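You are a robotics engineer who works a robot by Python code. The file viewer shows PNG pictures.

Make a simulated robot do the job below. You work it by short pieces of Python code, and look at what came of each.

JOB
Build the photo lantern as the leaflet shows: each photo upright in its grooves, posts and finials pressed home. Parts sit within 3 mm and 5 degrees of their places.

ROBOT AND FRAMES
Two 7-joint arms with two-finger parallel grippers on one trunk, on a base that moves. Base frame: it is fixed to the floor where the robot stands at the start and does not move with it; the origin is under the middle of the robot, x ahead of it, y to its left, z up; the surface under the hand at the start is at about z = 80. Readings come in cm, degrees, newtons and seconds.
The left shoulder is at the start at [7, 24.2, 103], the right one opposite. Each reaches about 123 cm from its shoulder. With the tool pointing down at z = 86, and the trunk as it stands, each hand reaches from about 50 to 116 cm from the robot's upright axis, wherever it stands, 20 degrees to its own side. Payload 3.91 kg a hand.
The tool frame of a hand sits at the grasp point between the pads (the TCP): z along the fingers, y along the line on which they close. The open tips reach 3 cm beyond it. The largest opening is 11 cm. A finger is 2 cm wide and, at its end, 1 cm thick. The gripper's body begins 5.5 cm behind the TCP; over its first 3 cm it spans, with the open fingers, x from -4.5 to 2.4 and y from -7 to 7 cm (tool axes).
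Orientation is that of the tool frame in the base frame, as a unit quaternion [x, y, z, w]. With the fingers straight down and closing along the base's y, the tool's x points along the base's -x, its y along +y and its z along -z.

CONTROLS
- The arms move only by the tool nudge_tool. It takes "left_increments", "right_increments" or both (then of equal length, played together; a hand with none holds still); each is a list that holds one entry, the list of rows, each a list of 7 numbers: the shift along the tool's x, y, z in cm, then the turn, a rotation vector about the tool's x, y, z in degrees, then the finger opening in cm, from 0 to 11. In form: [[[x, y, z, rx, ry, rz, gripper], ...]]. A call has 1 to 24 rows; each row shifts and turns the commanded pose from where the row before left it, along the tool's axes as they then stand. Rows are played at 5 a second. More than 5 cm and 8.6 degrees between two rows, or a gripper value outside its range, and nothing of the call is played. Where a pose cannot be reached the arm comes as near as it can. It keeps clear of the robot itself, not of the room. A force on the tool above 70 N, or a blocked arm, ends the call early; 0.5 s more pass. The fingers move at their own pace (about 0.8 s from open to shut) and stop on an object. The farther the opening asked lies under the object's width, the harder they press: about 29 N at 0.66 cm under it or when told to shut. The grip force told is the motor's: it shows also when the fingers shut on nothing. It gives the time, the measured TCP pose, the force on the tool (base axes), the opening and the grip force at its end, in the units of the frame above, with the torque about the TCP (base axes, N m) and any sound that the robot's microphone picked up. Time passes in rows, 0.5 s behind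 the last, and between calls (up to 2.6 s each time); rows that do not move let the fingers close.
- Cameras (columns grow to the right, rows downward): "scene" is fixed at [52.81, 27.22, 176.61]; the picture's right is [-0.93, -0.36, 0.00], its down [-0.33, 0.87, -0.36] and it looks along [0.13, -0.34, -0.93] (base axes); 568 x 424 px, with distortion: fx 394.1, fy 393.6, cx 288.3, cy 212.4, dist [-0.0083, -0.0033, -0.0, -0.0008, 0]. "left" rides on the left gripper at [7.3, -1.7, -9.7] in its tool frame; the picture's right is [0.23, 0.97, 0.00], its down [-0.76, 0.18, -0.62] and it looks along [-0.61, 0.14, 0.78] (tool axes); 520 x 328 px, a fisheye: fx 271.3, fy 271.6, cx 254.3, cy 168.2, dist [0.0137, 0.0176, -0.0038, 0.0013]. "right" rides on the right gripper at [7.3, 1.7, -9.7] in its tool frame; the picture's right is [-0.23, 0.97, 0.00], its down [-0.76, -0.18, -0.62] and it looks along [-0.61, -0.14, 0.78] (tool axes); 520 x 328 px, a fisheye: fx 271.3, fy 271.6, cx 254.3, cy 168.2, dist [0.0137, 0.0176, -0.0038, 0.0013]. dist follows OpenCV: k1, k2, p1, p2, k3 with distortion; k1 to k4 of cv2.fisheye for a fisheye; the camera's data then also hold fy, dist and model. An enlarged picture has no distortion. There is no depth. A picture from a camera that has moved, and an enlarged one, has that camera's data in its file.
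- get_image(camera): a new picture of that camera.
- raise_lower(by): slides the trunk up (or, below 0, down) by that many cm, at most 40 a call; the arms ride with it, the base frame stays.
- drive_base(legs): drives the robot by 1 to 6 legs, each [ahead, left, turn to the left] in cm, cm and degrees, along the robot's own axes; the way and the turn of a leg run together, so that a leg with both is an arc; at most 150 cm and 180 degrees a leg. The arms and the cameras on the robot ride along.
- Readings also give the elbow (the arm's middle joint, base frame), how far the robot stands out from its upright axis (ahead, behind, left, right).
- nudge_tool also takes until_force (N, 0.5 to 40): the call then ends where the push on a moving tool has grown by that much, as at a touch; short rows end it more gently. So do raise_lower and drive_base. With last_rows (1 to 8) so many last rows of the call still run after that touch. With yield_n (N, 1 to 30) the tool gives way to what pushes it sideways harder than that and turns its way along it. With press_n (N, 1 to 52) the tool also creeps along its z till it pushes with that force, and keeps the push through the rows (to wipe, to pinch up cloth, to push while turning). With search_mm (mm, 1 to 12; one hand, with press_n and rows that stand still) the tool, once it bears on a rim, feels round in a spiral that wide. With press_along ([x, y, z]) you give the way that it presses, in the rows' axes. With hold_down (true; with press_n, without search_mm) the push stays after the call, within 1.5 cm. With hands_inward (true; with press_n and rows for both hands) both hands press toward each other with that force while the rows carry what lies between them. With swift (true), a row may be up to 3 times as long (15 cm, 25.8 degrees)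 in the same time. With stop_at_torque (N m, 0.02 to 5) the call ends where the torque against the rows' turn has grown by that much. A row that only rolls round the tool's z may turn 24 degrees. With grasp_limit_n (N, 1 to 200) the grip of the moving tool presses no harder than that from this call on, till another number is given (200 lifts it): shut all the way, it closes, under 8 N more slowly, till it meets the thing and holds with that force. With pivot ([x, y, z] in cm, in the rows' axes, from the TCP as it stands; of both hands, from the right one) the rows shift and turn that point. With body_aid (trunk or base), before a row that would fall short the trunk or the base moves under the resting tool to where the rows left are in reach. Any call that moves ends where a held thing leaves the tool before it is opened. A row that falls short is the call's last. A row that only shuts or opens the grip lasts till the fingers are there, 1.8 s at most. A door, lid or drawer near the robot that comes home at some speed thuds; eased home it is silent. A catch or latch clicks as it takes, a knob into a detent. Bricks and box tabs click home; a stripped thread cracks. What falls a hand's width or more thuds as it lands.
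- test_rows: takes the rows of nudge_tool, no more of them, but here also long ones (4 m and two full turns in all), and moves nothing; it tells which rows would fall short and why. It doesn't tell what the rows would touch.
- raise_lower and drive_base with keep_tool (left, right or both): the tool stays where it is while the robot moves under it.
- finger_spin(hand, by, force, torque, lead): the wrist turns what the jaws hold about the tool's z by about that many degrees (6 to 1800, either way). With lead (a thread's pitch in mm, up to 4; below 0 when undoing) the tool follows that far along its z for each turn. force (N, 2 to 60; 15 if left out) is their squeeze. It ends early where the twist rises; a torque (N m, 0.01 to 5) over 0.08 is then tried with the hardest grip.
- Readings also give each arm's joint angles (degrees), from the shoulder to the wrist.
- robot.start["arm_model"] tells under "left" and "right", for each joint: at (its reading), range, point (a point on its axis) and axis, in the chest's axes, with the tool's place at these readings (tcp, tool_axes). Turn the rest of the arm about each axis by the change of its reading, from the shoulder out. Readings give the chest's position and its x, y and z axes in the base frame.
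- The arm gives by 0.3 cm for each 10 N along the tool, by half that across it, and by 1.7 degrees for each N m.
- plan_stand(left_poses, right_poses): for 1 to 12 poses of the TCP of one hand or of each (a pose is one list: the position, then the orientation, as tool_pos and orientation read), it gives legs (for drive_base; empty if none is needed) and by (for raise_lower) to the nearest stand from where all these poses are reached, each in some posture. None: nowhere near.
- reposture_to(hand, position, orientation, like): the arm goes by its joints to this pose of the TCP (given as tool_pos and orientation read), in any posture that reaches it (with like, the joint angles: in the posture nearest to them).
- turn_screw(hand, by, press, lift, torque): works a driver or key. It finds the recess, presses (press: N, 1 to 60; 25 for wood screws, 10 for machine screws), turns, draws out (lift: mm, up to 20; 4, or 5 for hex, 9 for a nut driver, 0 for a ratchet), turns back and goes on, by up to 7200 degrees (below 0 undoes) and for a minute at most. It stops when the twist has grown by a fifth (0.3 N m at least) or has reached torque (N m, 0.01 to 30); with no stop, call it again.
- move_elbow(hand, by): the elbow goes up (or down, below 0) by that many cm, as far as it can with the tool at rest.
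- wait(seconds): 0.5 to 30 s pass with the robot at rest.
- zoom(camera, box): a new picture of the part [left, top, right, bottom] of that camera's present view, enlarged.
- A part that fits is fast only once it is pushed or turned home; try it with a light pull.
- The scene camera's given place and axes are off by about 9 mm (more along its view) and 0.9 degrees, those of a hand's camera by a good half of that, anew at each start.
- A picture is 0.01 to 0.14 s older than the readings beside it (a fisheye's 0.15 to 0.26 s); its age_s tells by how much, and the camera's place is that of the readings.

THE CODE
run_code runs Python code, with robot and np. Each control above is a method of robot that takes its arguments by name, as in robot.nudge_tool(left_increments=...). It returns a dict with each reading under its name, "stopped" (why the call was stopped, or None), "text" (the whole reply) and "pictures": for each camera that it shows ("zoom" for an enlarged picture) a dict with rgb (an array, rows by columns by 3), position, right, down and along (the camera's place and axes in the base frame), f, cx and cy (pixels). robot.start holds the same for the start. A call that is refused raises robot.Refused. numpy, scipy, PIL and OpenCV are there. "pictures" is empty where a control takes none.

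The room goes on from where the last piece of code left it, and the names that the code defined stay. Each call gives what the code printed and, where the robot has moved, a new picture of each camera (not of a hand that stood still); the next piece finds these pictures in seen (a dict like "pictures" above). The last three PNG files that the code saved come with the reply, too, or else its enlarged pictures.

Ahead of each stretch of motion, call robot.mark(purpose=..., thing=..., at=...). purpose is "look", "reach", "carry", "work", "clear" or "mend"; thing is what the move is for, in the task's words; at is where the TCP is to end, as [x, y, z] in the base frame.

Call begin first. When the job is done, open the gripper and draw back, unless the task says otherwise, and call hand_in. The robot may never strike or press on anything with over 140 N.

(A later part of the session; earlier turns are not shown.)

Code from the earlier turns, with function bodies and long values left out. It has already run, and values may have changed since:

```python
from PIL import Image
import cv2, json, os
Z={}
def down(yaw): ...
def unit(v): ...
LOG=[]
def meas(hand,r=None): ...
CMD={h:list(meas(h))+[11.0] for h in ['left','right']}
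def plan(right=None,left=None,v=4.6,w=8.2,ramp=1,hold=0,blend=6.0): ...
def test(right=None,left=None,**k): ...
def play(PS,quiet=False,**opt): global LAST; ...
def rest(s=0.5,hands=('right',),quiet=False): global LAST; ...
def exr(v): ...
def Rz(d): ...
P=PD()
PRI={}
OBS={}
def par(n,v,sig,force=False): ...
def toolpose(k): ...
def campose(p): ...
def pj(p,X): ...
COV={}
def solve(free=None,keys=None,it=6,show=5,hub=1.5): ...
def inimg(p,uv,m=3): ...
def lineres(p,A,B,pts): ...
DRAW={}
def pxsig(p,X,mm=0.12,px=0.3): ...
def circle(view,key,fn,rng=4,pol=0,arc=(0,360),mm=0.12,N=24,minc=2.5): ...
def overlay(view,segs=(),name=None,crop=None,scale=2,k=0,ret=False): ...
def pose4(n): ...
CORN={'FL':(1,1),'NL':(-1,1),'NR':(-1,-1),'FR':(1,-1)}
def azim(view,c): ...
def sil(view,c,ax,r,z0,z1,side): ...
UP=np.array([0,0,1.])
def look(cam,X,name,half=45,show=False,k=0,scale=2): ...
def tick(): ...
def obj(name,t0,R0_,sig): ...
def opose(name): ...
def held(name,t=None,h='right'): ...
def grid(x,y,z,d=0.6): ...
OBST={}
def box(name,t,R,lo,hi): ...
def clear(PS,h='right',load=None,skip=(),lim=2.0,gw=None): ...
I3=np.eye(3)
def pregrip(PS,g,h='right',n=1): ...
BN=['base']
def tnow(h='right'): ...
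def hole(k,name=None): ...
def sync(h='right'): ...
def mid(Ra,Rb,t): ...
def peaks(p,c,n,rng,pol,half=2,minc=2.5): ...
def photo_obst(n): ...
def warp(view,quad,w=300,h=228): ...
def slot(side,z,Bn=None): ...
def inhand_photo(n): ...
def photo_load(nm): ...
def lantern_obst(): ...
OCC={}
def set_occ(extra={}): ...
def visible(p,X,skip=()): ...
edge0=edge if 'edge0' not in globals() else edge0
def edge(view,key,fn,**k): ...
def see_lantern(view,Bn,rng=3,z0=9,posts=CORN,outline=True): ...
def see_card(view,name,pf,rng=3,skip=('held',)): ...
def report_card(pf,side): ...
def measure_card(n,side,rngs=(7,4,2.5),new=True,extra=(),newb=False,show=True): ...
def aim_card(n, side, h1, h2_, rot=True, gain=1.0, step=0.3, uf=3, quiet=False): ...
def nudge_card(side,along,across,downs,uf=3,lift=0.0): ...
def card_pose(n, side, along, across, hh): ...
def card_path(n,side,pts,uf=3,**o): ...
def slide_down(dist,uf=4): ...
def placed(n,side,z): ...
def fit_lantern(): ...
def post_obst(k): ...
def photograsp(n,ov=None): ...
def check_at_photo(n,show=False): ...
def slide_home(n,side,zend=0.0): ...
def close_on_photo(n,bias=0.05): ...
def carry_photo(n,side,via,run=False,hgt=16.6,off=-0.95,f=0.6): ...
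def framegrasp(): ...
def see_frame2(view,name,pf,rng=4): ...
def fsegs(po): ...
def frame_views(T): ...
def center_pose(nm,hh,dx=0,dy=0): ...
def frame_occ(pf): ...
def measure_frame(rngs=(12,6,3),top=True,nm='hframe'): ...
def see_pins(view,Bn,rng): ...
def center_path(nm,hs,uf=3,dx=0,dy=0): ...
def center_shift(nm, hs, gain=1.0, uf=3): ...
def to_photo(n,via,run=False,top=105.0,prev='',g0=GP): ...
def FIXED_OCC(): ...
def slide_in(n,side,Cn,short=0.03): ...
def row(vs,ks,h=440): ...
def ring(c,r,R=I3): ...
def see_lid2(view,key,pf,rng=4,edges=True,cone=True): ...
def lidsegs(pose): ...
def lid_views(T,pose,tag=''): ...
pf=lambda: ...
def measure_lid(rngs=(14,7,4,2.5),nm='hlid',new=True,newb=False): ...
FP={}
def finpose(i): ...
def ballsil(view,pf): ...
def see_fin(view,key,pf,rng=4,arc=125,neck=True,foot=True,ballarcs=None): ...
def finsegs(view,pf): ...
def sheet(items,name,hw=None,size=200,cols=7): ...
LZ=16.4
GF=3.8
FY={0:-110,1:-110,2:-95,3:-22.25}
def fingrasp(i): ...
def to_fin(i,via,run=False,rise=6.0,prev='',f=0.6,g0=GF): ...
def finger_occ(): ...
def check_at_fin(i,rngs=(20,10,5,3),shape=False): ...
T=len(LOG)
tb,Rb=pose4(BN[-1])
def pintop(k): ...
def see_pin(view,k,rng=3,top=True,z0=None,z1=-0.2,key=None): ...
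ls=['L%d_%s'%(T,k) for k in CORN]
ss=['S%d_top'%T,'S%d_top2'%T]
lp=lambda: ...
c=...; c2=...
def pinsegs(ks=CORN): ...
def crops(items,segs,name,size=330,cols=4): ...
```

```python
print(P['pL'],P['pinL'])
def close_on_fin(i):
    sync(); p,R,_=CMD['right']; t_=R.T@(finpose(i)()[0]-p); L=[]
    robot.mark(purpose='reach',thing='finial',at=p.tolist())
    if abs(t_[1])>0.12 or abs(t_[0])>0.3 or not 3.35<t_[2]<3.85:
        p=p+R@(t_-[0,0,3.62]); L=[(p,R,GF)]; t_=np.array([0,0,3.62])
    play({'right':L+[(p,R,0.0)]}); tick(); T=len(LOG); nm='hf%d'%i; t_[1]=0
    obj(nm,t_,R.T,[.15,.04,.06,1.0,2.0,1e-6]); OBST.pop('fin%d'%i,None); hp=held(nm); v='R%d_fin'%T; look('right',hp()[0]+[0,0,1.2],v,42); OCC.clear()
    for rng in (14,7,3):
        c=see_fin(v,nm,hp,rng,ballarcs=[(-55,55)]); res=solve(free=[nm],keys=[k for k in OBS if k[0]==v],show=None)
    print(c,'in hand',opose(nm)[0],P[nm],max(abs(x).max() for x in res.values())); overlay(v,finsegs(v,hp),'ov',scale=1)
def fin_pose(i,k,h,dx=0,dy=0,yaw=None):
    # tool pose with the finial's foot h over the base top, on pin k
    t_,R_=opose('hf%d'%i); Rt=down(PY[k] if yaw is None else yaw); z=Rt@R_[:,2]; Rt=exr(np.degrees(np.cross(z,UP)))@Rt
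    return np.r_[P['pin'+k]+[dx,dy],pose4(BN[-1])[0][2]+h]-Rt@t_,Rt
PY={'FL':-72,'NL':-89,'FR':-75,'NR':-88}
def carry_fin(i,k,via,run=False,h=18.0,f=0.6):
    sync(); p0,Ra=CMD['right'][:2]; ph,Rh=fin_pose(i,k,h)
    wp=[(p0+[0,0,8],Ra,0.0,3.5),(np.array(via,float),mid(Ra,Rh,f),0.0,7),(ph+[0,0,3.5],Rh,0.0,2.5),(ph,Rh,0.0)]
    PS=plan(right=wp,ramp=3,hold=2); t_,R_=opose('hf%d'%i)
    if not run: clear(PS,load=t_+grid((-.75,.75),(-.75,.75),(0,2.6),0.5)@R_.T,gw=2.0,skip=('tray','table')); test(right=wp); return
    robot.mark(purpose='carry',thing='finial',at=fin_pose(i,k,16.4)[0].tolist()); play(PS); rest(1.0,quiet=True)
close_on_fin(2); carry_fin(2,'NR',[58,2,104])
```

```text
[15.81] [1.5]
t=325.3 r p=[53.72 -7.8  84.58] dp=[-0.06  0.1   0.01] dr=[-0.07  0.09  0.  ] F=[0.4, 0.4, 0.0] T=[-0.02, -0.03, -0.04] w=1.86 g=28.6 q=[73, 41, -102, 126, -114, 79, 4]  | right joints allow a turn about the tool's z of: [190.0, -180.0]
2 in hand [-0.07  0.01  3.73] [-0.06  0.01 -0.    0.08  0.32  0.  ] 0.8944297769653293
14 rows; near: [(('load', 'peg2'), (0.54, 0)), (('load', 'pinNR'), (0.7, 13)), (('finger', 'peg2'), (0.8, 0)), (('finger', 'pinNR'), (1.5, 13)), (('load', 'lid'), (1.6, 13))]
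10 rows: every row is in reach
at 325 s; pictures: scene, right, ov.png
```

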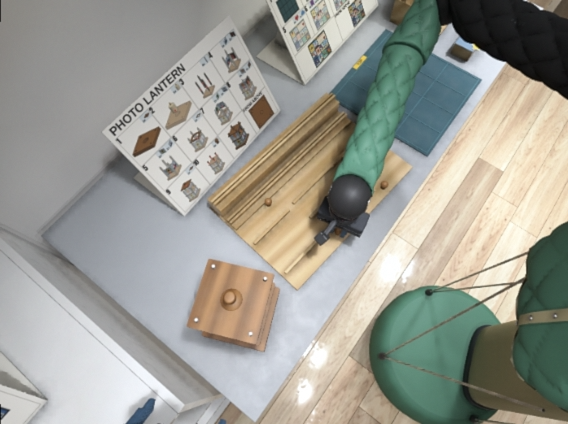

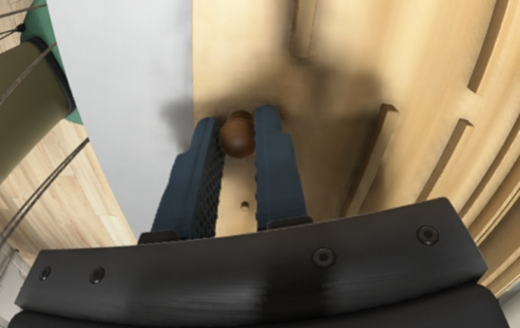

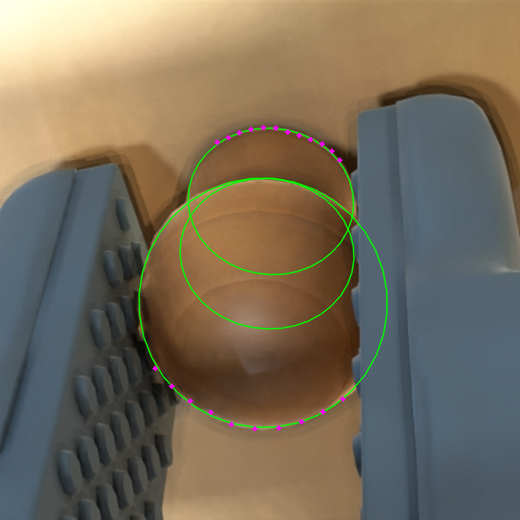

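```python
carry_fin(2,'NR',[58,2,104],True)
tick(); T=len(LOG); hp=held('hf2')
look('left',pintop('NR')+[0,0,.8],'L%d_f'%T,27.5); look('right',hp()[0]+[0,0,0.3],'R%d_f'%T,42); look('scene',pintop('NL'),'S%d_f'%T,66)
crops([('L%d_f'%T,pintop('NR')+[0,0,.8],3),('R%d_f'%T,hp()[0],2.6),('S%d_f'%T,pintop('NL')+[3,-3,0],9)],lambda v:pinsegs()+finsegs(v,hp)+lidsegs(lp())[:2],'a',size=500,cols=3)
```

```text
t=328.8 r p=[ 63.85  13.32 103.69] dp=[-0.14 -0.11 -0.24] dr=[-0.23 -0.01  0.11] F=[0.4, -0.4, -0.9] T=[0.0, -0.01, 0.0] w=1.86 g=28.9 q=[86, 18, -91, 108, -94, 89, -2]  | right joints allow a turn about the tool's z of: [180.0, -170.0]
at 330 s; pictures: scene, right, a.png
```

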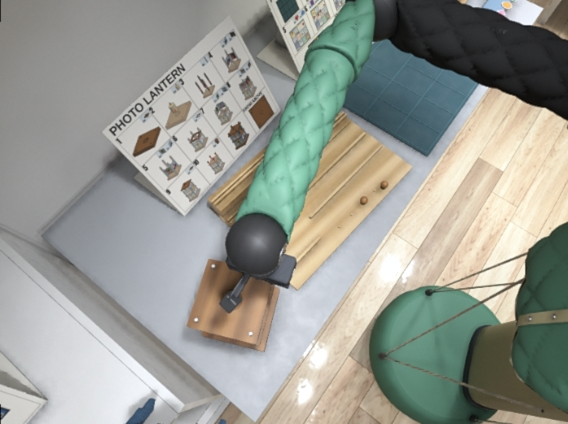

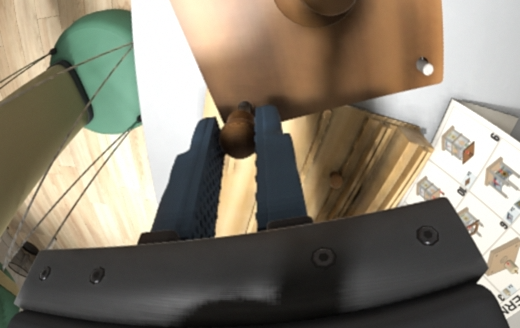

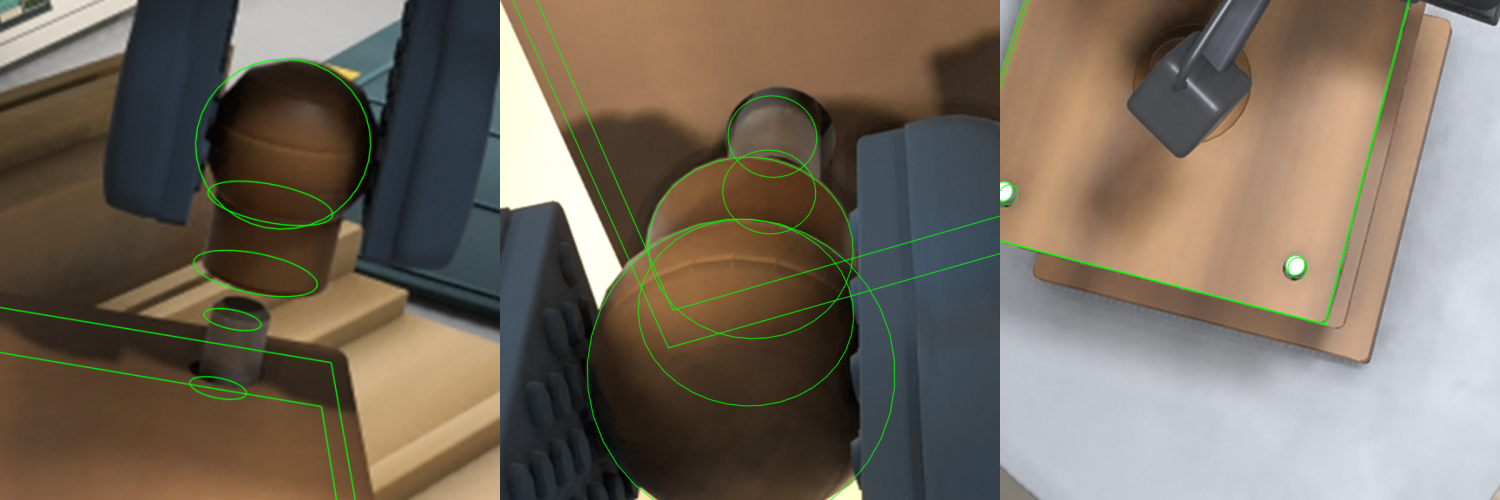

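```python
def see_pin(view,k,rng=3,top=True,z1=-0.17,key=None,occ=True,held_over=False):
    p=Z[view]; X=pintop(k); C,RC=campose(p); key=key or 'P'+k; n=0
    if (X-C)@RC[:,2]<2 or not inimg(p,pj(p,X[None]),10).all(): return 0
    if occ and not held_over and not visible(p,X+np.array([[.45,0,0],[-.45,0,0],[0,.45,0],[0,-.45,0]]),('pin'+k,)).all(): return 0
    d=unit(C-X); el=np.degrees(np.arcsin(d[2])); a=azim(view,X); zl=P['lidp'][2]-X[2]
    if top and el>66: n+=circle(view,key+'t',lambda:(pintop(k)-[0,0,0.12],P['pr2'][0],I3),rng,arc=(a+95,a+275) if el<78 else (0,360),N=14,mm=0.15,pol=-1)
    elif top and el<45: n+=circle(view,key+'t',lambda:(pintop(k),0.26,I3),rng,arc=(a+140,a+228),N=10,mm=0.2)
    if el<66:
        for s in (1,-1):
            n+=sidepts(view,key+'s%d'%s,lambda s=s:sil(view,pintop(k),UP,P['pr2'][0],zl+0.2,z1 if not(held_over and p['cam']=='right') else zl+0.55,s),rng)
    return n
def sidepts(view,key,fn,rng,mm=0.12,minc=1.5):
    # short edge: one offset for the whole length
    p=Z[view]; A,B=fn(); a,b=pj(p,A),pj(p,B); L=np.linalg.norm(b-a); OBS.pop((view,key),None); DRAW.pop((view,key),None)
    if L<4: return False
    t=(b-a)/L; n=np.array([-t[1],t[0]]); c=a+np.linspace(0.1,0.9,9)[:,None]*(b-a)
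    if not inimg(p,c,rng+2).all(): return False
    o,ok=peaks(p,c,np.tile(n,(9,1)),rng,0,half=2,minc=minc)
    if ok.sum()<5: return False
    m=np.median(o[ok]); g=ok&(abs(o-m)<0.9)
    if g.sum()<5: return False
    pts=(c[g]+o[g,None]*n).mean(0)[None]; sig=pxsig(p,(A+B)/2,mm)
    OBS[(view,key)]=lambda: lineres(p,*fn(),pts)/sig; DRAW[(view,key)]=pts; return True
def see_heldfin(view,nm,hp,rng):
    p=Z[view]; t,R=hp(); C,RC=campose(p); dl=R.T@unit(C-t); a=np.degrees(np.arctan2(dl[1],dl[0])); n=0
    if p['cam']=='left':
        n+=circle(view,nm+'b',lambda:ballsil(view,hp),rng,arc=(-45,50),N=10,mm=0.3)
        n+=circle(view,nm+'f',lambda:(hp()[0],P['fn'][0],hp()[1]),rng,arc=(a-65,a+72),N=14,mm=0.2)
        for s in (1,-1): n+=sidepts(view,nm+'n%d'%s,lambda s=s:sil(view,hp()[0],hp()[1][:,2],P['fn'][0],0.1,0.6,s),rng)
    else:
        n+=circle(view,nm+'b',lambda:ballsil(view,hp),rng,arc=(-50,55),N=10,mm=0.25)
        n+=circle(view,nm+'f',lambda:(hp()[0],P['fn'][0],hp()[1]),rng,arc=(a-65,a+72),N=14,mm=0.2)
    return n
DONEF=[]
def measure_fin(i,k,rngs=(14,7,4,2.5),new=True,extra=(),show=True):
    if new: tick()
    T=len(LOG); nm='hf%d'%i; hp=held(nm); Bn=BN[-1]; X=pintop(k); c0=pose4(Bn)[0]
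    vl,vr,vw,vr2,vr3='L%d_f'%T,'R%d_f'%T,'L%d_w'%T,'R%d_a'%T,'R%d_b'%T; Rt=meas('right')[1]
    look('left',X+[0,0,.8],vl,27.5); look('right',hp()[0]+[0,0,0.7],vr,42); look('left',c0+[0,0,12],vw,70)
    look('right',X+Rt[:,1]*5+Rt[:,0]*1.5,vr2,70); look('right',X-Rt[:,1]*5+Rt[:,0]*1.5,vr3,70)
    for rng in rngs:
        oc={'held':(*lp(),[-7,-7,-.62],[7,7,0]),'knob':(*lp(),[-1.3,-1.3,0],[1.3,1.3,3.1]),'fin':(*hp(),[-1,-1,0],[1,1,2.7])}
        for kk in DONEF: oc['f'+kk]=(np.r_[P['pin'+kk],P['lidp'][2]],I3,[-1,-1,0],[1,1,2.7])
        set_occ(oc); SK=[kk for kk in CORN if kk not in DONEF]
        c=[see_lid2e(v,rng) for v in (vl,vw,vr,vr2,vr3)]
        c2=[see_pin(v,k,min(rng,7),held_over=True) for v in (vl,vr)] if rng<10 else 0
        c3=[sum(see_pin(v,kk,min(rng,5)) for kk in SK if kk!=k) for v in (vl,vw,vr2,vr3)] if rng<10 else 0
        c4=[see_heldfin(v,nm,hp,min(rng,7)) for v in (vl,vr)] if rng<10 else 0
        c5=see_lantern(vw,Bn,min(rng,3),z0=9,posts=('FL','NL')) if extra and rng<10 else 0
        res=solve(free=[nm,tnow(),tnow('left')]+(list(extra) if rng<10 else []),keys=[q for q in OBS if q[0] in Z and (Z[q[0]]['t']==T or (extra and q[0] in TOPV) or str(q[1]).startswith(nm))],show=None)
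    t,R=hp(); print(c,c2,c3,c4,c5,'hand',P[nm],'R',P[tnow()],'L',P[tnow('left')],'worst',sorted([(round(float(abs(v).max()),1),kk) for kk,v in res.items()])[-3:])
    print('foot - pin top',t-pintop(k),'over lid %.2f'%(t[2]-P['lidp'][2]),'tilt',np.degrees(R[:2,2]))
    if show: crops([(vl,X+[0,0,.8],2.2),(vr,hp()[0],2.0)],lambda v:pinsegs([k])+[ring(pintop(k),0.26)]+finsegs(v,hp)[:2]+lidsegs(lp())[:1],'ov',size=520,cols=2)
def see_lid2e(v,rng):
    global CORN
    C0=CORN; CORN={}
    try: n=see_lid2(v,'lidp',lp,rng)[1]
    finally: CORN=C0
    return n
TOPV=['L187_%s'%k for k in CORN]+['S187_top','S187_top2']
PRI['lidp'][0][2]=pose4(BN[-1])[0][2]+16.41; PRI['lidp'][1][2]=0.02; P['lidp'][2]=PRI['lidp'][0][2]; P['pinz'][0]=pose4(BN[-1])[0][2]+17.35
measure_fin(2,'NR',new=False,extra=['lidp','pinz','pr2','d_left187']+['pin'+k for k in CORN])
print(P['lidp'],P['pinz']-82.2,P['pr2'],{k:P['pin'+k].round(2) for k in CORN},P['d_left187'])
```

```text
[4, 15, 1, 3, 2] [3, 1] [0, 9, 0, 0] [4, 2] 11 hand [-0.06  0.01  0.01 -0.09  0.48  0.  ] R [ 0.01 -0.   -0.12 -0.02 -0.05 -0.11] L [ 0.18 -0.03 -0.11  0.07 -0.01 -0.12] worst [(2.0, ('S187_top2', 'lidpe111')), (2.4, ('S187_top2', 'lidpe121')), (2.5, ('S187_top', 'lidpe121'))]
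foot - pin top [-0.16 -0.12  0.39] over lid 1.28 tilt [-0.21  0.09]
[68.76 19.52 98.56  7.53] [17.25] [0.34] {'FL': array([73.34, 25.55]), 'NL': array([62.57, 24.11]), 'NR': array([64.01, 13.34]), 'FR': array([74.78, 14.78])} [ 0.11 -0.03 -0.12  0.09 -0.02 -0.02]
at 330 s; pictures: ov.png
```

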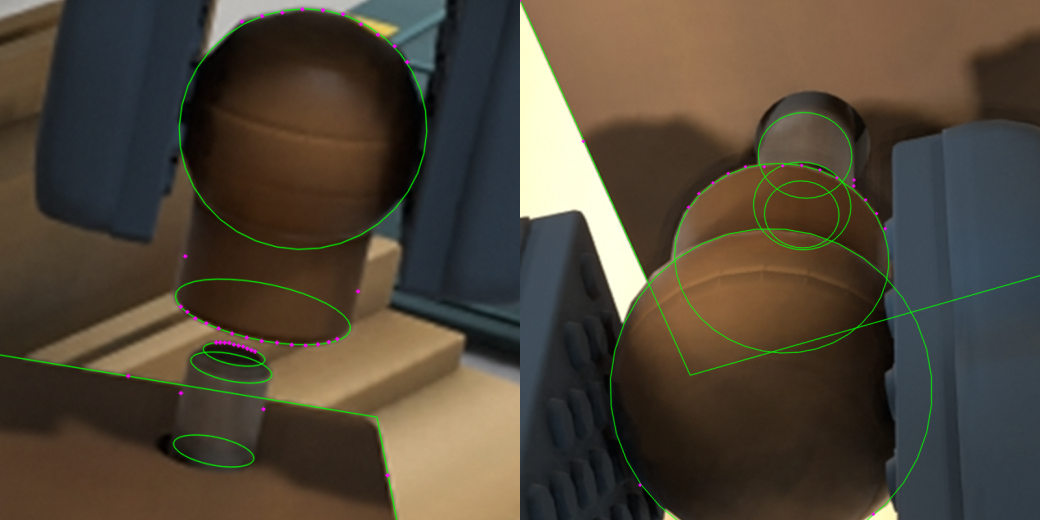

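```python
def fin_shift(i,k,gaps,gain=1.0,uf=3,**o):
    sync(); p,R,_=CMD['right']; t,_R=held('hf%d'%i)(); d=(pintop(k)-t); g0=-d[2]; d=d*[gain,gain,0]
    r=play({'right':[(p+d+[0,0,g-g0],R,0.0) for g in gaps]},until_force=uf,**o); rest(0.6,quiet=True); return r
fin_shift(2,'NR',[0.28,0.2,0.2]); measure_fin(2,'NR')
```

```text
t=330.6 r p=[ 64.1   13.53 103.63] dp=[0.1  0.09 0.23] dr=[-0.06 -0.04  0.11] F=[0.0, 1.0, 0.3] T=[-0.01, 0.02, -0.03] w=1.86 g=29.2 q=[86, 17, -91, 108, -94, 89, -2]  | right joints allow a turn about the tool's z of: [180.0, -170.0]
[4, 15, 1, 3, 2] [3, 0] [0, 9, 0, 0] [4, 2] 0 hand [-0.06  0.01  0.01 -0.13  0.56  0.  ] R [-0.08 -0.05 -0.13 -0.02 -0.04 -0.07] L [ 0.12 -0.06 -0.11  0.09 -0.03 -0.03] worst [(1.2, ('L193_f', 'PNRt')), (1.5, ('L193_f', 'hf2n-1')), (1.7, ('L193_f', 'PNRs-1'))]
foot - pin top [0.03 0.03 0.31] over lid 1.20 tilt [-0.24 -0.  ]
at 331 s; pictures: scene, ov.png
```

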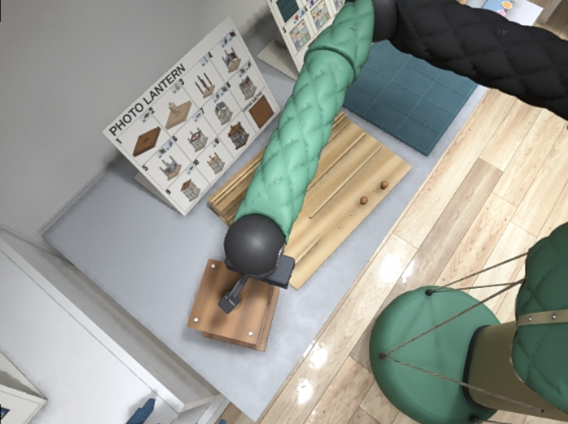

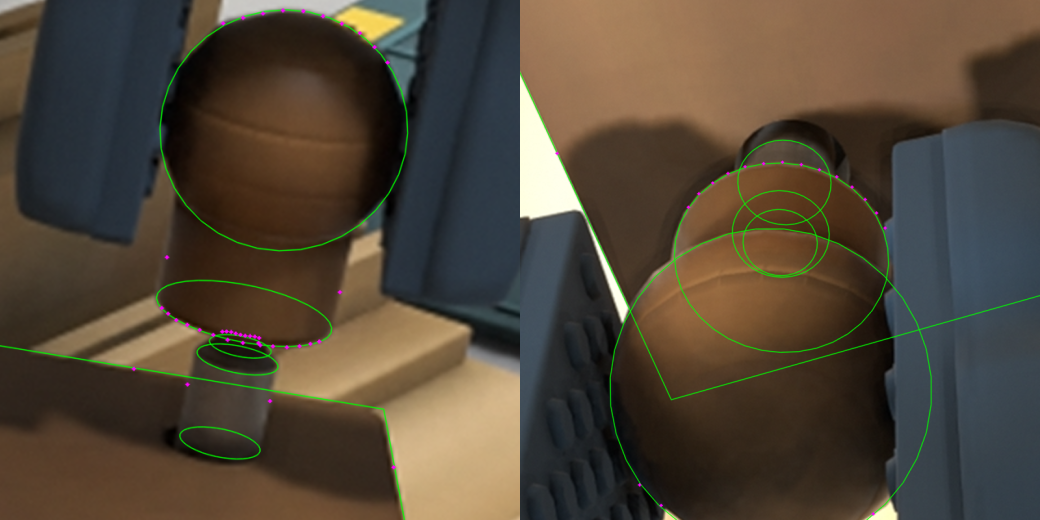

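```python
robot.mark(purpose='work',thing='finial',at=fin_pose(2,'NR',16.4)[0].tolist())
r=fin_shift(2,'NR',[0.2,0.08,-0.04,-0.16,-0.3,-0.45,-0.6,-0.75,-0.9,-1.05,-1.2,-1.35],gain=0.8,uf=8)
print(r['text'][-600:])
tick(); T=len(LOG); look('left',pintop('NR')+[0,0,.3],'a',27.5,True,k=2,scale=1); print(held('hf2')()[0]-pintop('NR'))
```

```text
t=334.3 r p=[ 63.96  13.37 102.39] dp=[-0.05 -0.07  0.54] dr=[0.1  0.12 0.07] F=[-1.0, 0.4, 1.3] T=[0.04, -0.01, 0.0] w=1.86 g=28.9 q=[86, 17, -92, 108, -95, 89, -2] 
STOPPED: stopped in row 12 (right hand): the force on the tool changed by as much as was asked; the commanded pose now lies on the row's line, as far along as the tool got | right joints allow a turn about the tool's z of: [180.0, -170.0] / heard: snap / stopped in row 12 (right hand): the force on the tool changed by as much as was asked; the commanded pose now lies on the row's line, as far along as the tool got
ight_finger_force: 28.9
right_joint angles: [85.7, 17.4, -91.6, 107.6, -95.2, 88.6, -1.9]
right_elbow: [59.38, -37.0, 123.67]
right joints allow a turn about the tool's z of: [180.0, -170.0]
trunk travel left (down, up): [-72.2, 21.8]
robot x, y, heading: [0.15, -0.1, -0.2]
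stands out: [73.3, 27.0, 85.5, 43.2]
chest position: [1.07, 0.72, 127.6]
chest axes: [[1.0, 0.0, -0.0087], [0.0, 1.0, -0.0041], [0.0087, 0.0041, 1.0]]
heard: snap
stopped in row 12 (right hand): the force on the tool changed by as much as was asked; the commanded pose now lies on the row's line, as far along as the tool got
[-0.05 -0.06 -0.81]
at 335 s; pictures: scene, right, a.png
```

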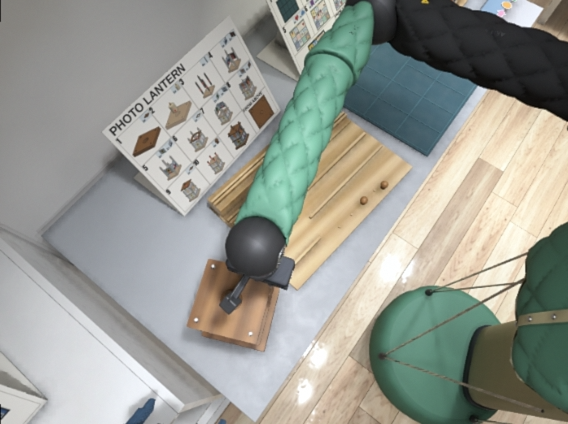

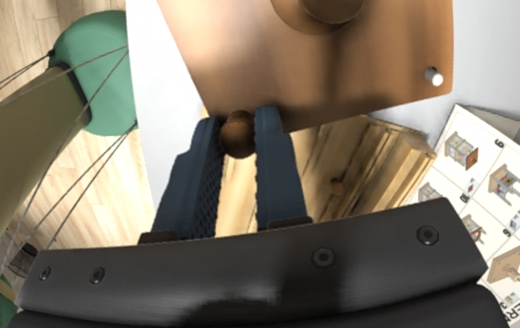

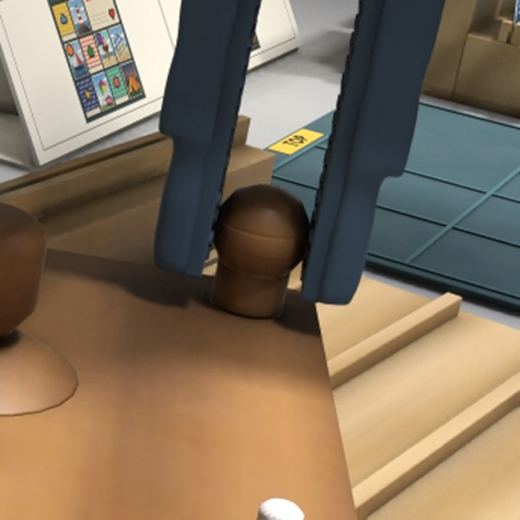

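```python
def fin_done(i,k):
    DONEF.append(k); box('fin_'+k,np.r_[P['pin'+k],P['lidp'][2]],I3,[-1,-1,0],[1,1,2.65])
fin_done(2,'NR')
to_fin(3,[69,1,105],rise=5.5)
for k in ('rail1','rail2'): print(OBST[k])
tick(); T=len(LOG); v='R%d_f3'%T; look('right',FP[3],v,35,False); overlay(v,finsegs(v,finpose(3)),'a',scale=1)
```

```text
17 rows; near: [(('finger', 'rail1'), (-0.43, 13)), (('finger', 'tray'), (0.55, 16)), (('finger', 'fin3'), (0.6, 16)), (('finger', 'lid'), (0.73, 0)), (('finger', 'fin_NR'), (0.81, 2)), (('finger', 'in_tent'), (1.38, 0)), (('finger', 'table'), (1.4, 16)), (('finger', 'pinNR'), (1.45, 0))]
12 rows: every row is in reach
(array([79.28, -5.72,  0.  ]), array([[ 0.93,  0.38,  0.  ],
       [-0.38,  0.93,  0.  ],
       [ 0.  ,  0.  ,  1.  ]]), array([ -3.6, -38. ,  80. ]), array([ 0.2,  6. , 83.4]))
(array([83.91, -7.66,  0.  ]), array([[ 0.93,  0.38,  0.  ],
       [-0.38,  0.93,  0.  ],
       [ 0.  ,  0.  ,  1.  ]]), array([ -1.9, -38. ,  80. ]), array([ 0.2,  6. , 87.4]))
at 335 s; pictures: scene, a.png
```

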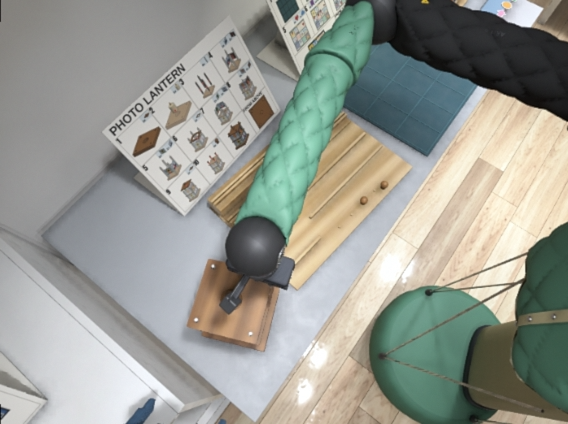

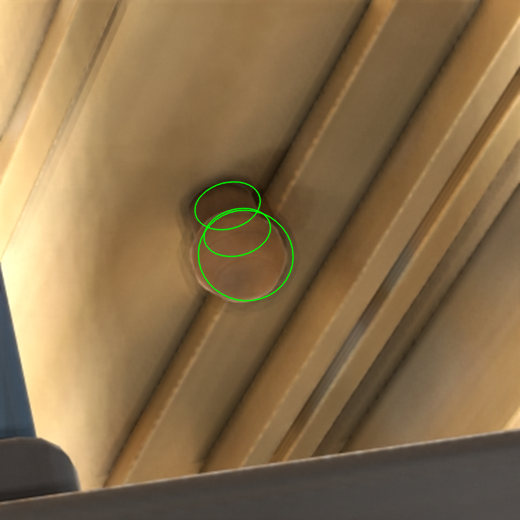

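```python
OCC.clear()
for rng in (8,4): 
    see_fin(v,'fin3',finpose(3),rng,arc=110); solve(free=['fin3',tnow()],keys=[k for k in OBS if str(k[1]).startswith('fin3')],show=None)
print(P['fin3'],P[tnow()])
Rtray=Rz(-22.25); f3=finpose(3)()[0]
def ln(x,z): return [f3+Rtray@np.array([x,y,z]) for y in (-5,5)]
vsx=[v,'R184_f3','zposts','zph1']
segs=[ln(1.0,0),ln(1.0,1.0)]
crops([(q,f3+[0,0,1],4) for q in vsx],segs,'a',size=700,cols=2)
```

```text
[73.45 -8.95] [ 0.1   0.01  0.    0.   -0.05  0.06]
at 335 s; pictures: a.png
```

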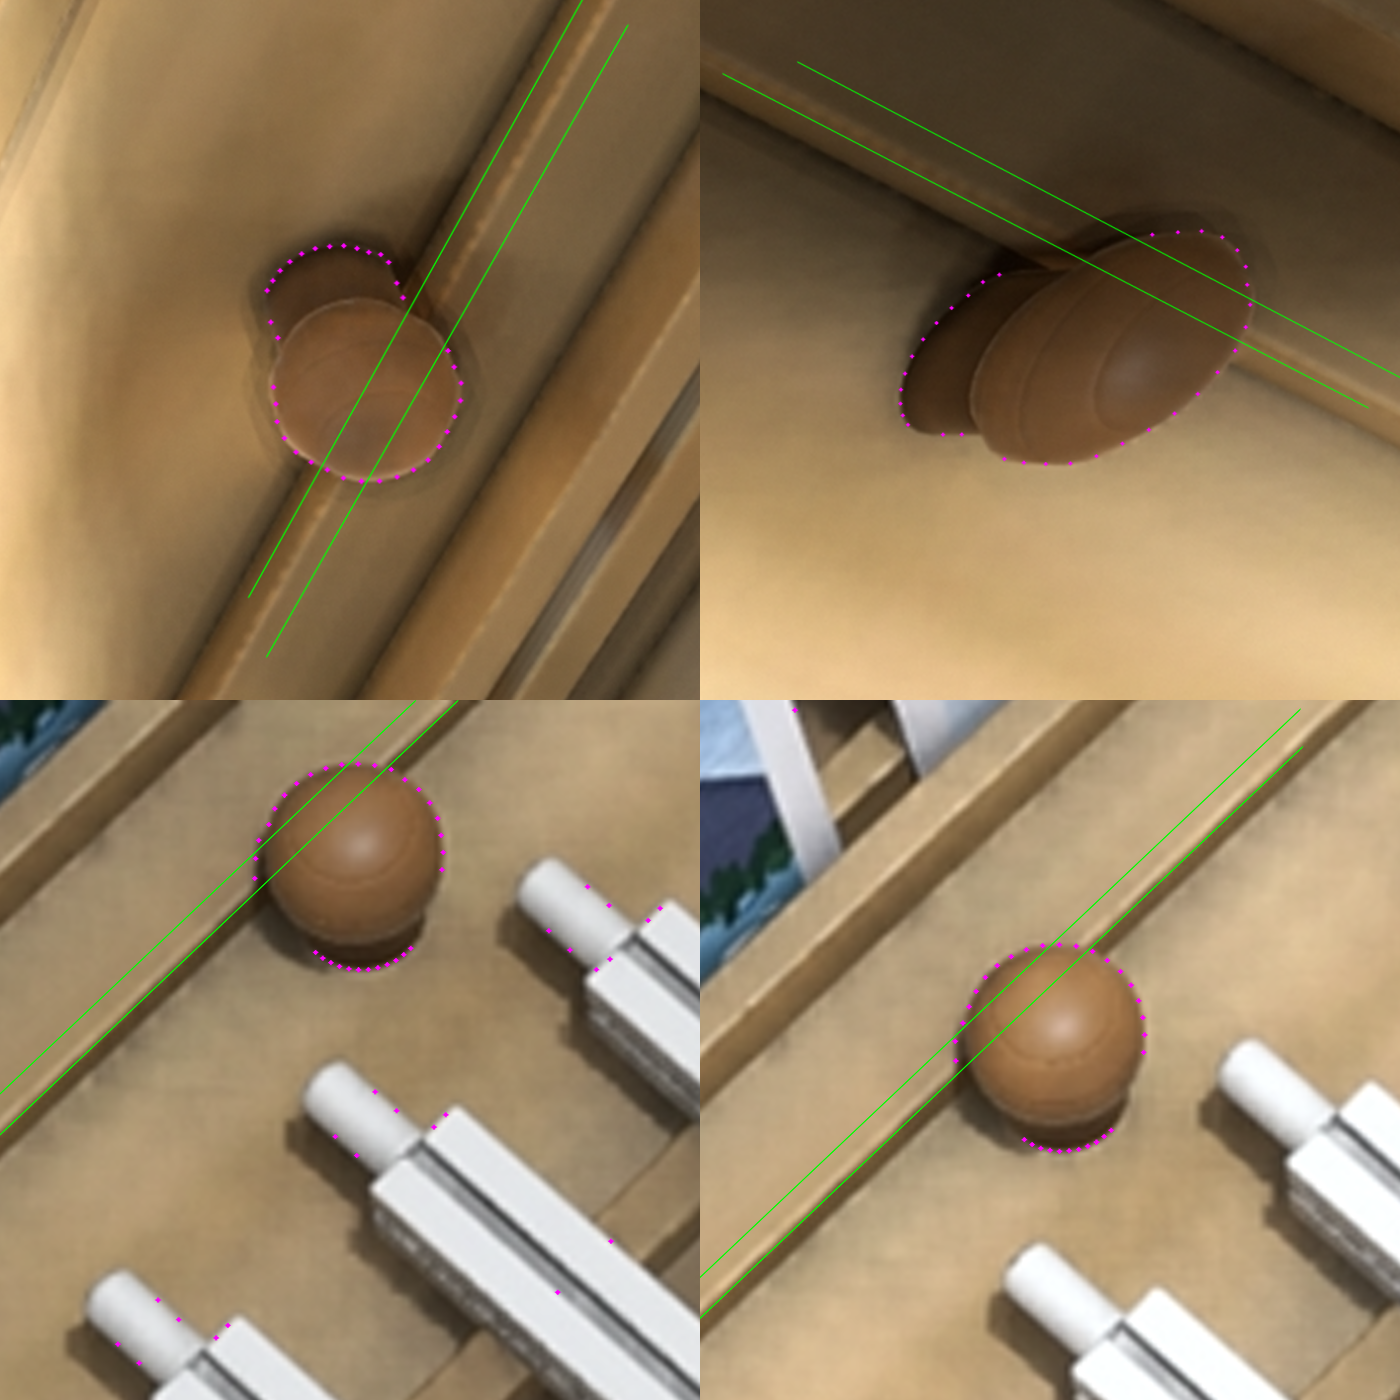

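```python
box('ledge',f3,Rtray,[0.85,-30,0],[2.7,8,0.75]); box('rail1',f3,Rtray,[2.6,-30,0],[4.6,8,2.7])
FO={3:Rtray@np.array([-0.3,0,0.75])}
def fingrasp(i): return finpose(i)()[0]+[0,0,3.62]+FO.get(i,0),down(FY[i])
to_fin(3,[69,1,105],rise=5.5)
to_fin(3,[69,1,105],True,rise=5.5,prev='finial'); check_at_fin(3)
```

```text
17 rows; near: [(('finger', 'ledge'), (0.59, 16)), (('finger', 'fin3'), (0.61, 13)), (('finger', 'lid'), (0.73, 0)), (('finger', 'fin_NR'), (0.82, 2)), (('finger', 'tray'), (1.3, 16)), (('finger', 'in_tent'), (1.38, 0)), (('finger', 'pinNR'), (1.54, 0))]
12 rows: every row is in reach
t=339.3 r p=[72.94 -8.68 85.3 ] dp=[-0.23  0.16  0.1 ] dr=[ 0.2  -0.16 -0.24] F=[0.3, -0.1, 0.4] T=[0.0, 0.01, 0.03] w=3.76 g=0.0 q=[76, 36, -98, 103, -105, 77, -88]  | right joints allow a turn about the tool's z of: [280.0, -80.0]
2 finial in tool [-0.49 -0.12  4.47] tool corr [ 0.09  0.01  0.   -0.   -0.01  0.  ] worst 0.6272412562967614 [1.] [1.64] [0.74]
at 340 s; pictures: scene, right, ov.png
```

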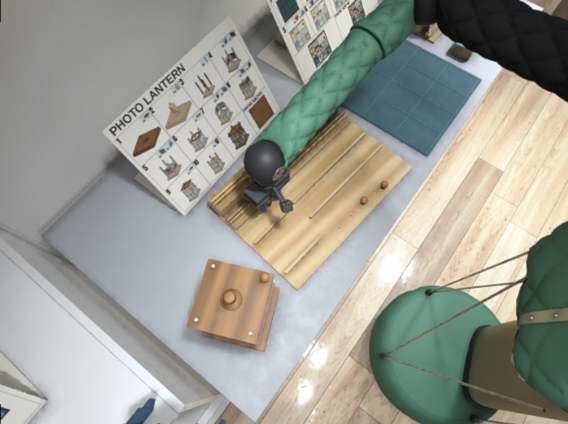

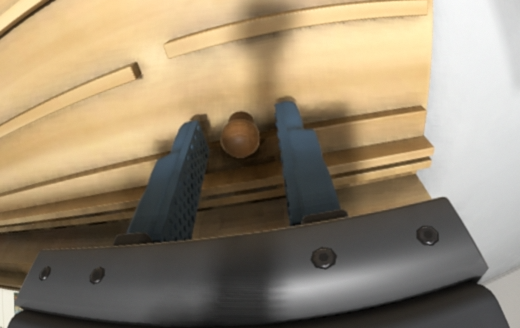

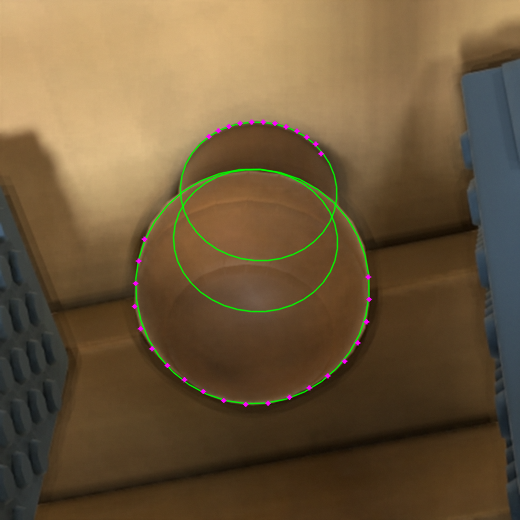

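```python
def close_on_fin(i,tgt=None):
    sync(); p,R,_=CMD['right']; t_=R.T@(finpose(i)()[0]-p); L=[]
    if tgt is None and (abs(t_[1])>0.12 or abs(t_[0])>0.3 or not 3.35<t_[2]<3.85): tgt=[0,0,3.62]
    if tgt is not None:
        p1=p+R@(t_-tgt); L=[((p+p1)/2,R,3.4),(p1,R,3.0),(p1,R,3.0)]; p=p1
    robot.mark(purpose='reach',thing='finial',at=p.tolist())
    play({'right':L+[(p,R,0.0)]}); tick(); T=len(LOG); nm='hf%d'%i
    if L: p,R=meas('right'); t_=R.T@(finpose(i)()[0]-p)
    t_[1]=0
    obj(nm,t_,R.T,[.2,.04,.08,1.0,2.0,1e-6]); OBST.pop('fin%d'%i,None); hp=held(nm); v='R%d_fin'%T; look('right',hp()[0]+[0,0,1.2],v,42); OCC.clear()
    for rng in (18,8,3):
        c=see_fin(v,nm,hp,rng,ballarcs=[(-55,55)]); res=solve(free=[nm],keys=[k for k in OBS if k[0]==v],show=None)
    print(c,'in hand',opose(nm)[0],P[nm],max(abs(x).max() for x in res.values())); overlay(v,finsegs(v,hp),'ov',scale=1)
close_on_fin(3,[-0.3,0,3.7]); carry_fin(3,'FR',[73,2,105])
```

```text
t=341.0 r p=[73.26 -8.9  84.37] dp=[ 0.1  -0.05 -0.16] dr=[-0.22  0.05  0.22] F=[0.1, 0.0, 0.5] T=[0.01, 0.0, -0.01] w=1.85 g=29.3 q=[76, 36, -98, 102, -105, 76, -89]  | right joints allow a turn about the tool's z of: [270.0, -80.0]
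2 in hand [-0.16  0.01  3.55] [0.03 0.01 0.01 0.01 0.1  0.  ] 0.508772403388816
14 rows; near: [(('load', 'ledge'), (-0.1, 0)), (('finger', 'ledge'), (0.12, 0)), (('load', 'pinFR'), (0.7, 13)), (('finger', 'pinFR'), (1.34, 13)), (('load', 'lid'), (1.6, 13)), (('load', 'rail1'), (1.65, 1)), (('finger', 'rail1'), (1.79, 1))]
10 rows: every row is in reach
at 341 s; pictures: scene, right, ov.png
```

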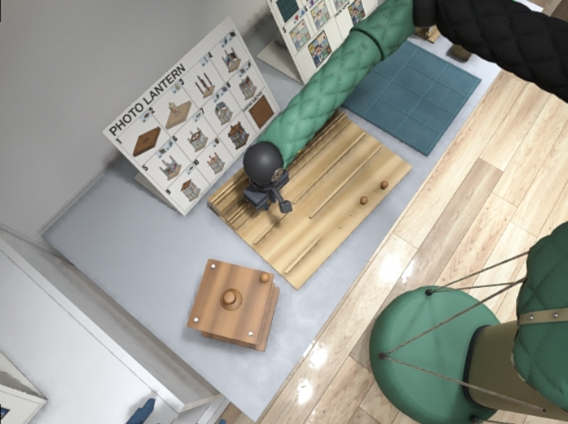

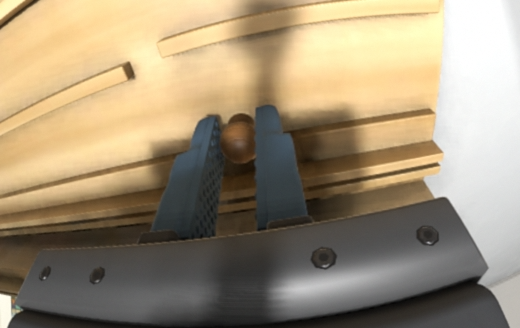

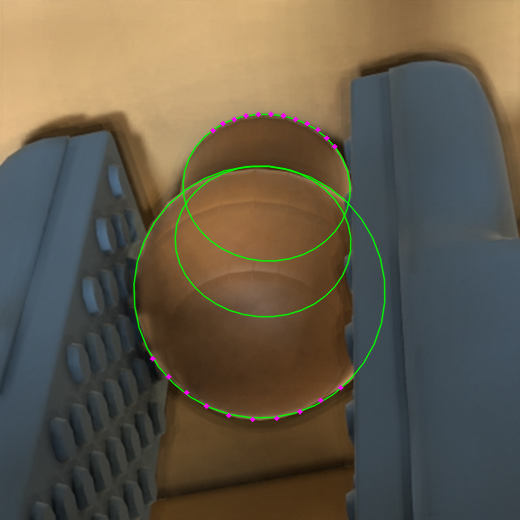

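```python
def carry_fin(i,k,via,run=False,h=17.9,f=0.6,drift=np.zeros(3),ramp=3):
    sync(); p0,Ra=CMD['right'][:2]; ph,Rh=fin_pose(i,k,h)
    wp=[(p0+[0,0,8]+drift,Ra,0.0,3.5),(np.array(via,float),mid(Ra,Rh,f),0.0,7),(ph+[0,0,3.5],Rh,0.0,2.5),(ph,Rh,0.0)]
    PS=plan(right=wp,ramp=ramp,hold=2); t_,R_=opose('hf%d'%i)
    if not run: clear(PS,load=t_+grid((-.6,.6),(-.6,.6),(0,2.6),0.5)@R_.T,gw=2.0,skip=('tray','table')); test(right=wp); return
    robot.mark(purpose='carry',thing='finial',at=fin_pose(i,k,16.4)[0].tolist()); play(PS); rest(1.0,quiet=True)
_sp=see_pin
def see_pin(view,k,rng=3,top=True,held_over=False,**kw):
    if held_over and GAP[0]()<0.42: top=False; OBS.pop((view,'P'+k+'t'),None)
    return _sp(view,k,rng,top=top,held_over=held_over,**kw)
GAP=[lambda: held('hf3')()[0][2]-P['pinz'][0]]
carry_fin(3,'FR',[73,2,105],True,drift=Rtray@np.array([-0.8,0,0])); measure_fin(3,'FR')
```

```text
t=344.2 r p=[ 74.71  15.24 103.76] dp=[-0.01  0.29  0.11] dr=[ 0.13 -0.01  0.11] F=[0.6, 0.3, 0.4] T=[0.0, 0.0, 0.05] w=1.85 g=28.8 q=[86, 14, -90, 93, -94, 89, -26]  | right joints allow a turn about the tool's z of: [200.0, -140.0]
[4, 15, 1, 2, 2] [3, 0] [1, 6, 0, 0] [4, 2] 0 hand [ 0.    0.    0.05 -0.04  0.55  0.  ] R [ 0.   -0.04 -0.02  0.   -0.03 -0.06] L [ 0.11 -0.05 -0.15  0.05 -0.01 -0.02] worst [(1.3, ('L203_f', 'PFRt')), (1.4, ('L203_f', 'PFRs1')), (2.1, ('L203_f', 'PFRs-1'))]
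foot - pin top [0.02 0.19 0.69] over lid 1.58 tilt [ 0.04 -0.58]
at 345 s; pictures: scene, right, ov.png
```

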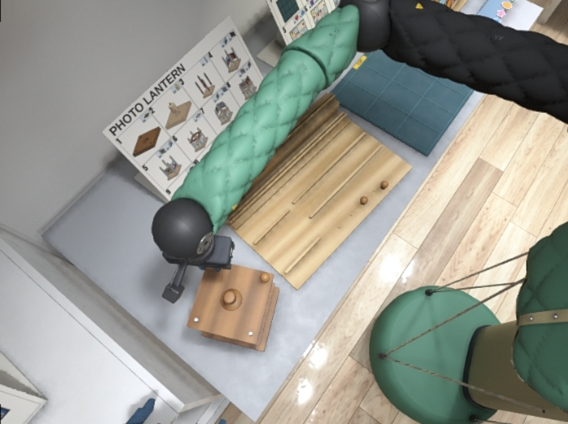

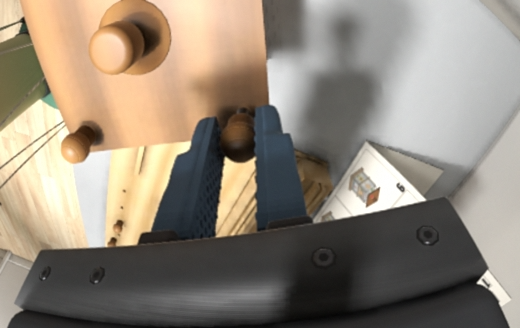

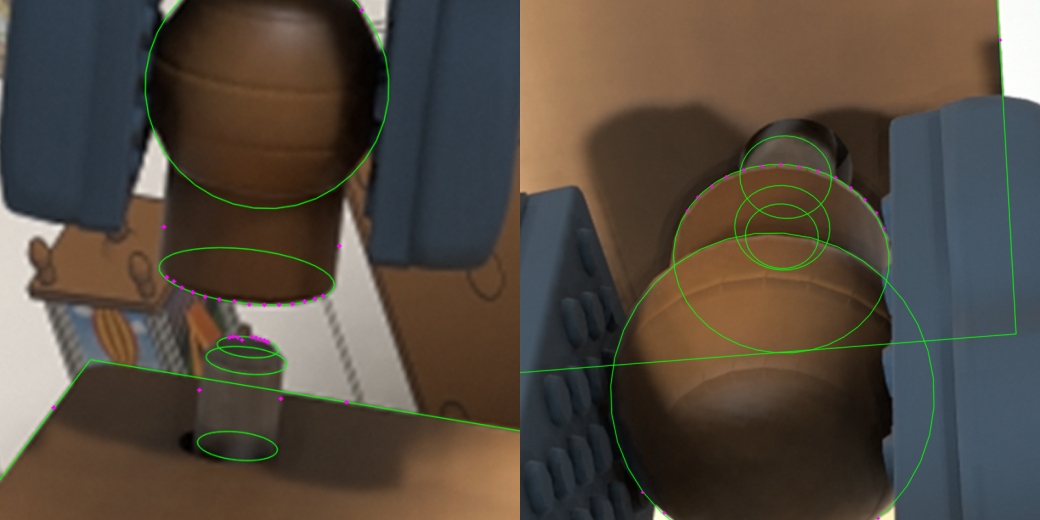

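```python
fin_shift(3,'FR',[0.45,0.25,0.25]); measure_fin(3,'FR')
```

```text
t=345.9 r p=[ 74.61  14.6  103.23] dp=[-0.11 -0.36 -0.07] dr=[ 0.09 -0.04  0.06] F=[0.0, 0.2, 0.4] T=[0.02, 0.04, -0.02] w=1.85 g=29.3 q=[86, 14, -90, 93, -94, 88, -26]  | right joints allow a turn about the tool's z of: [200.0, -140.0]
[4, 15, 1, 2, 2] [2, 0] [1, 6, 0, 0] [4, 2] 0 hand [ 0.    0.    0.05 -0.02  0.46  0.  ] R [ 0.14  0.14 -0.04  0.03 -0.05 -0.08] L [ 0.12 -0.04 -0.14  0.04  0.02 -0.04] worst [(1.7, ('L205_f', 'hf3f')), (1.8, ('L205_f', 'PFRs1')), (2.4, ('L205_f', 'PFRs-1'))]
foot - pin top [ 0.03 -0.21  0.18] over lid 1.07 tilt [ 0.01 -0.52]
at 347 s; pictures: scene, right, ov.png
```

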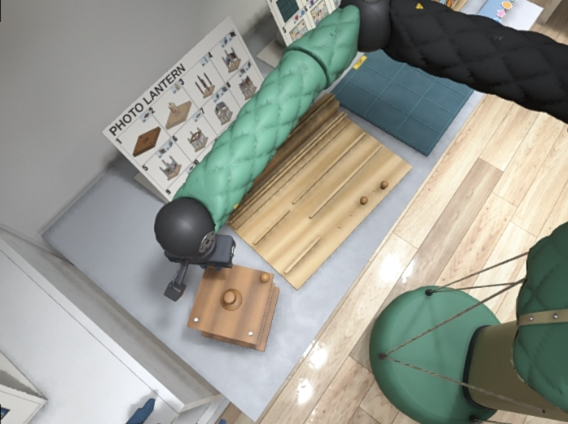

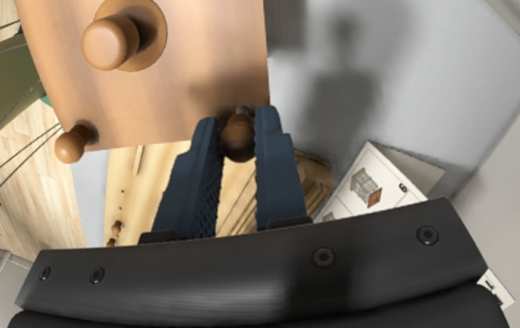

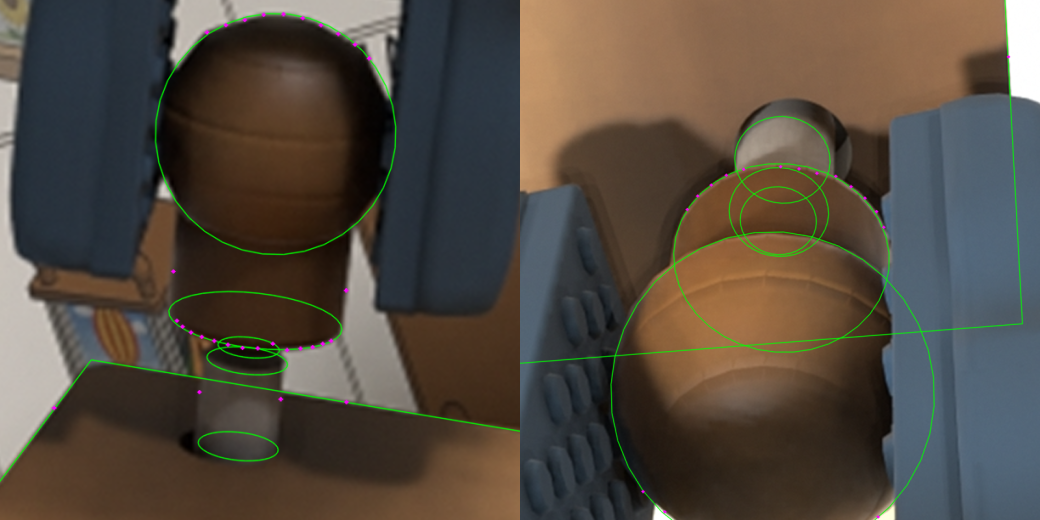

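```python
for k in CORN: PRI['pin'+k]=(P['pin'+k].copy(),np.array([0.04,0.03]))
def refit_pin(i,k):
    T=len(LOG); nm='hf%d'%i; solve(free=[nm,'pin'+k,tnow(),tnow('left')],keys=[q for q in OBS if q[0] in Z and (Z[q[0]]['t']==T or str(q[1]).startswith(nm))],show=None)
    print('refit: foot - pin top',held(nm)()[0]-pintop(k),P['pin'+k])
refit_pin(3,'FR'); fin_shift(3,'FR',[0.19,0.19],gain=0.85); measure_fin(3,'FR'); refit_pin(3,'FR')
```

```text
refit: foot - pin top [-0.   -0.21  0.18] [74.81 14.79]
t=347.1 r p=[ 74.64  14.95 103.33] dp=[-0.11  0.01  0.09] dr=[-0.03  0.03  0.05] F=[-0.1, 0.3, -0.3] T=[-0.04, 0.0, 0.02] w=1.85 g=28.8 q=[86, 14, -90, 93, -94, 89, -26]  | right joints allow a turn about the tool's z of: [200.0, -140.0]
[4, 15, 1, 2, 2] [2, 0] [1, 6, 0, 0] [4, 2] 0 hand [-0.    0.01  0.05 -0.08  0.52  0.  ] R [ 0.1  -0.   -0.05  0.01 -0.02 -0.04] L [ 0.09 -0.05 -0.14  0.07 -0.01  0.03] worst [(1.3, ('L207_w', 'lidpe100')), (1.7, ('L207_f', 'hf3f')), (1.8, ('L205_f', 'hf3f'))]
foot - pin top [-0.01 -0.06  0.22] over lid 1.11 tilt [-0.01 -0.57]
refit: foot - pin top [-0.   -0.06  0.22] [74.81 14.79]
at 348 s; pictures: scene, ov.png
```

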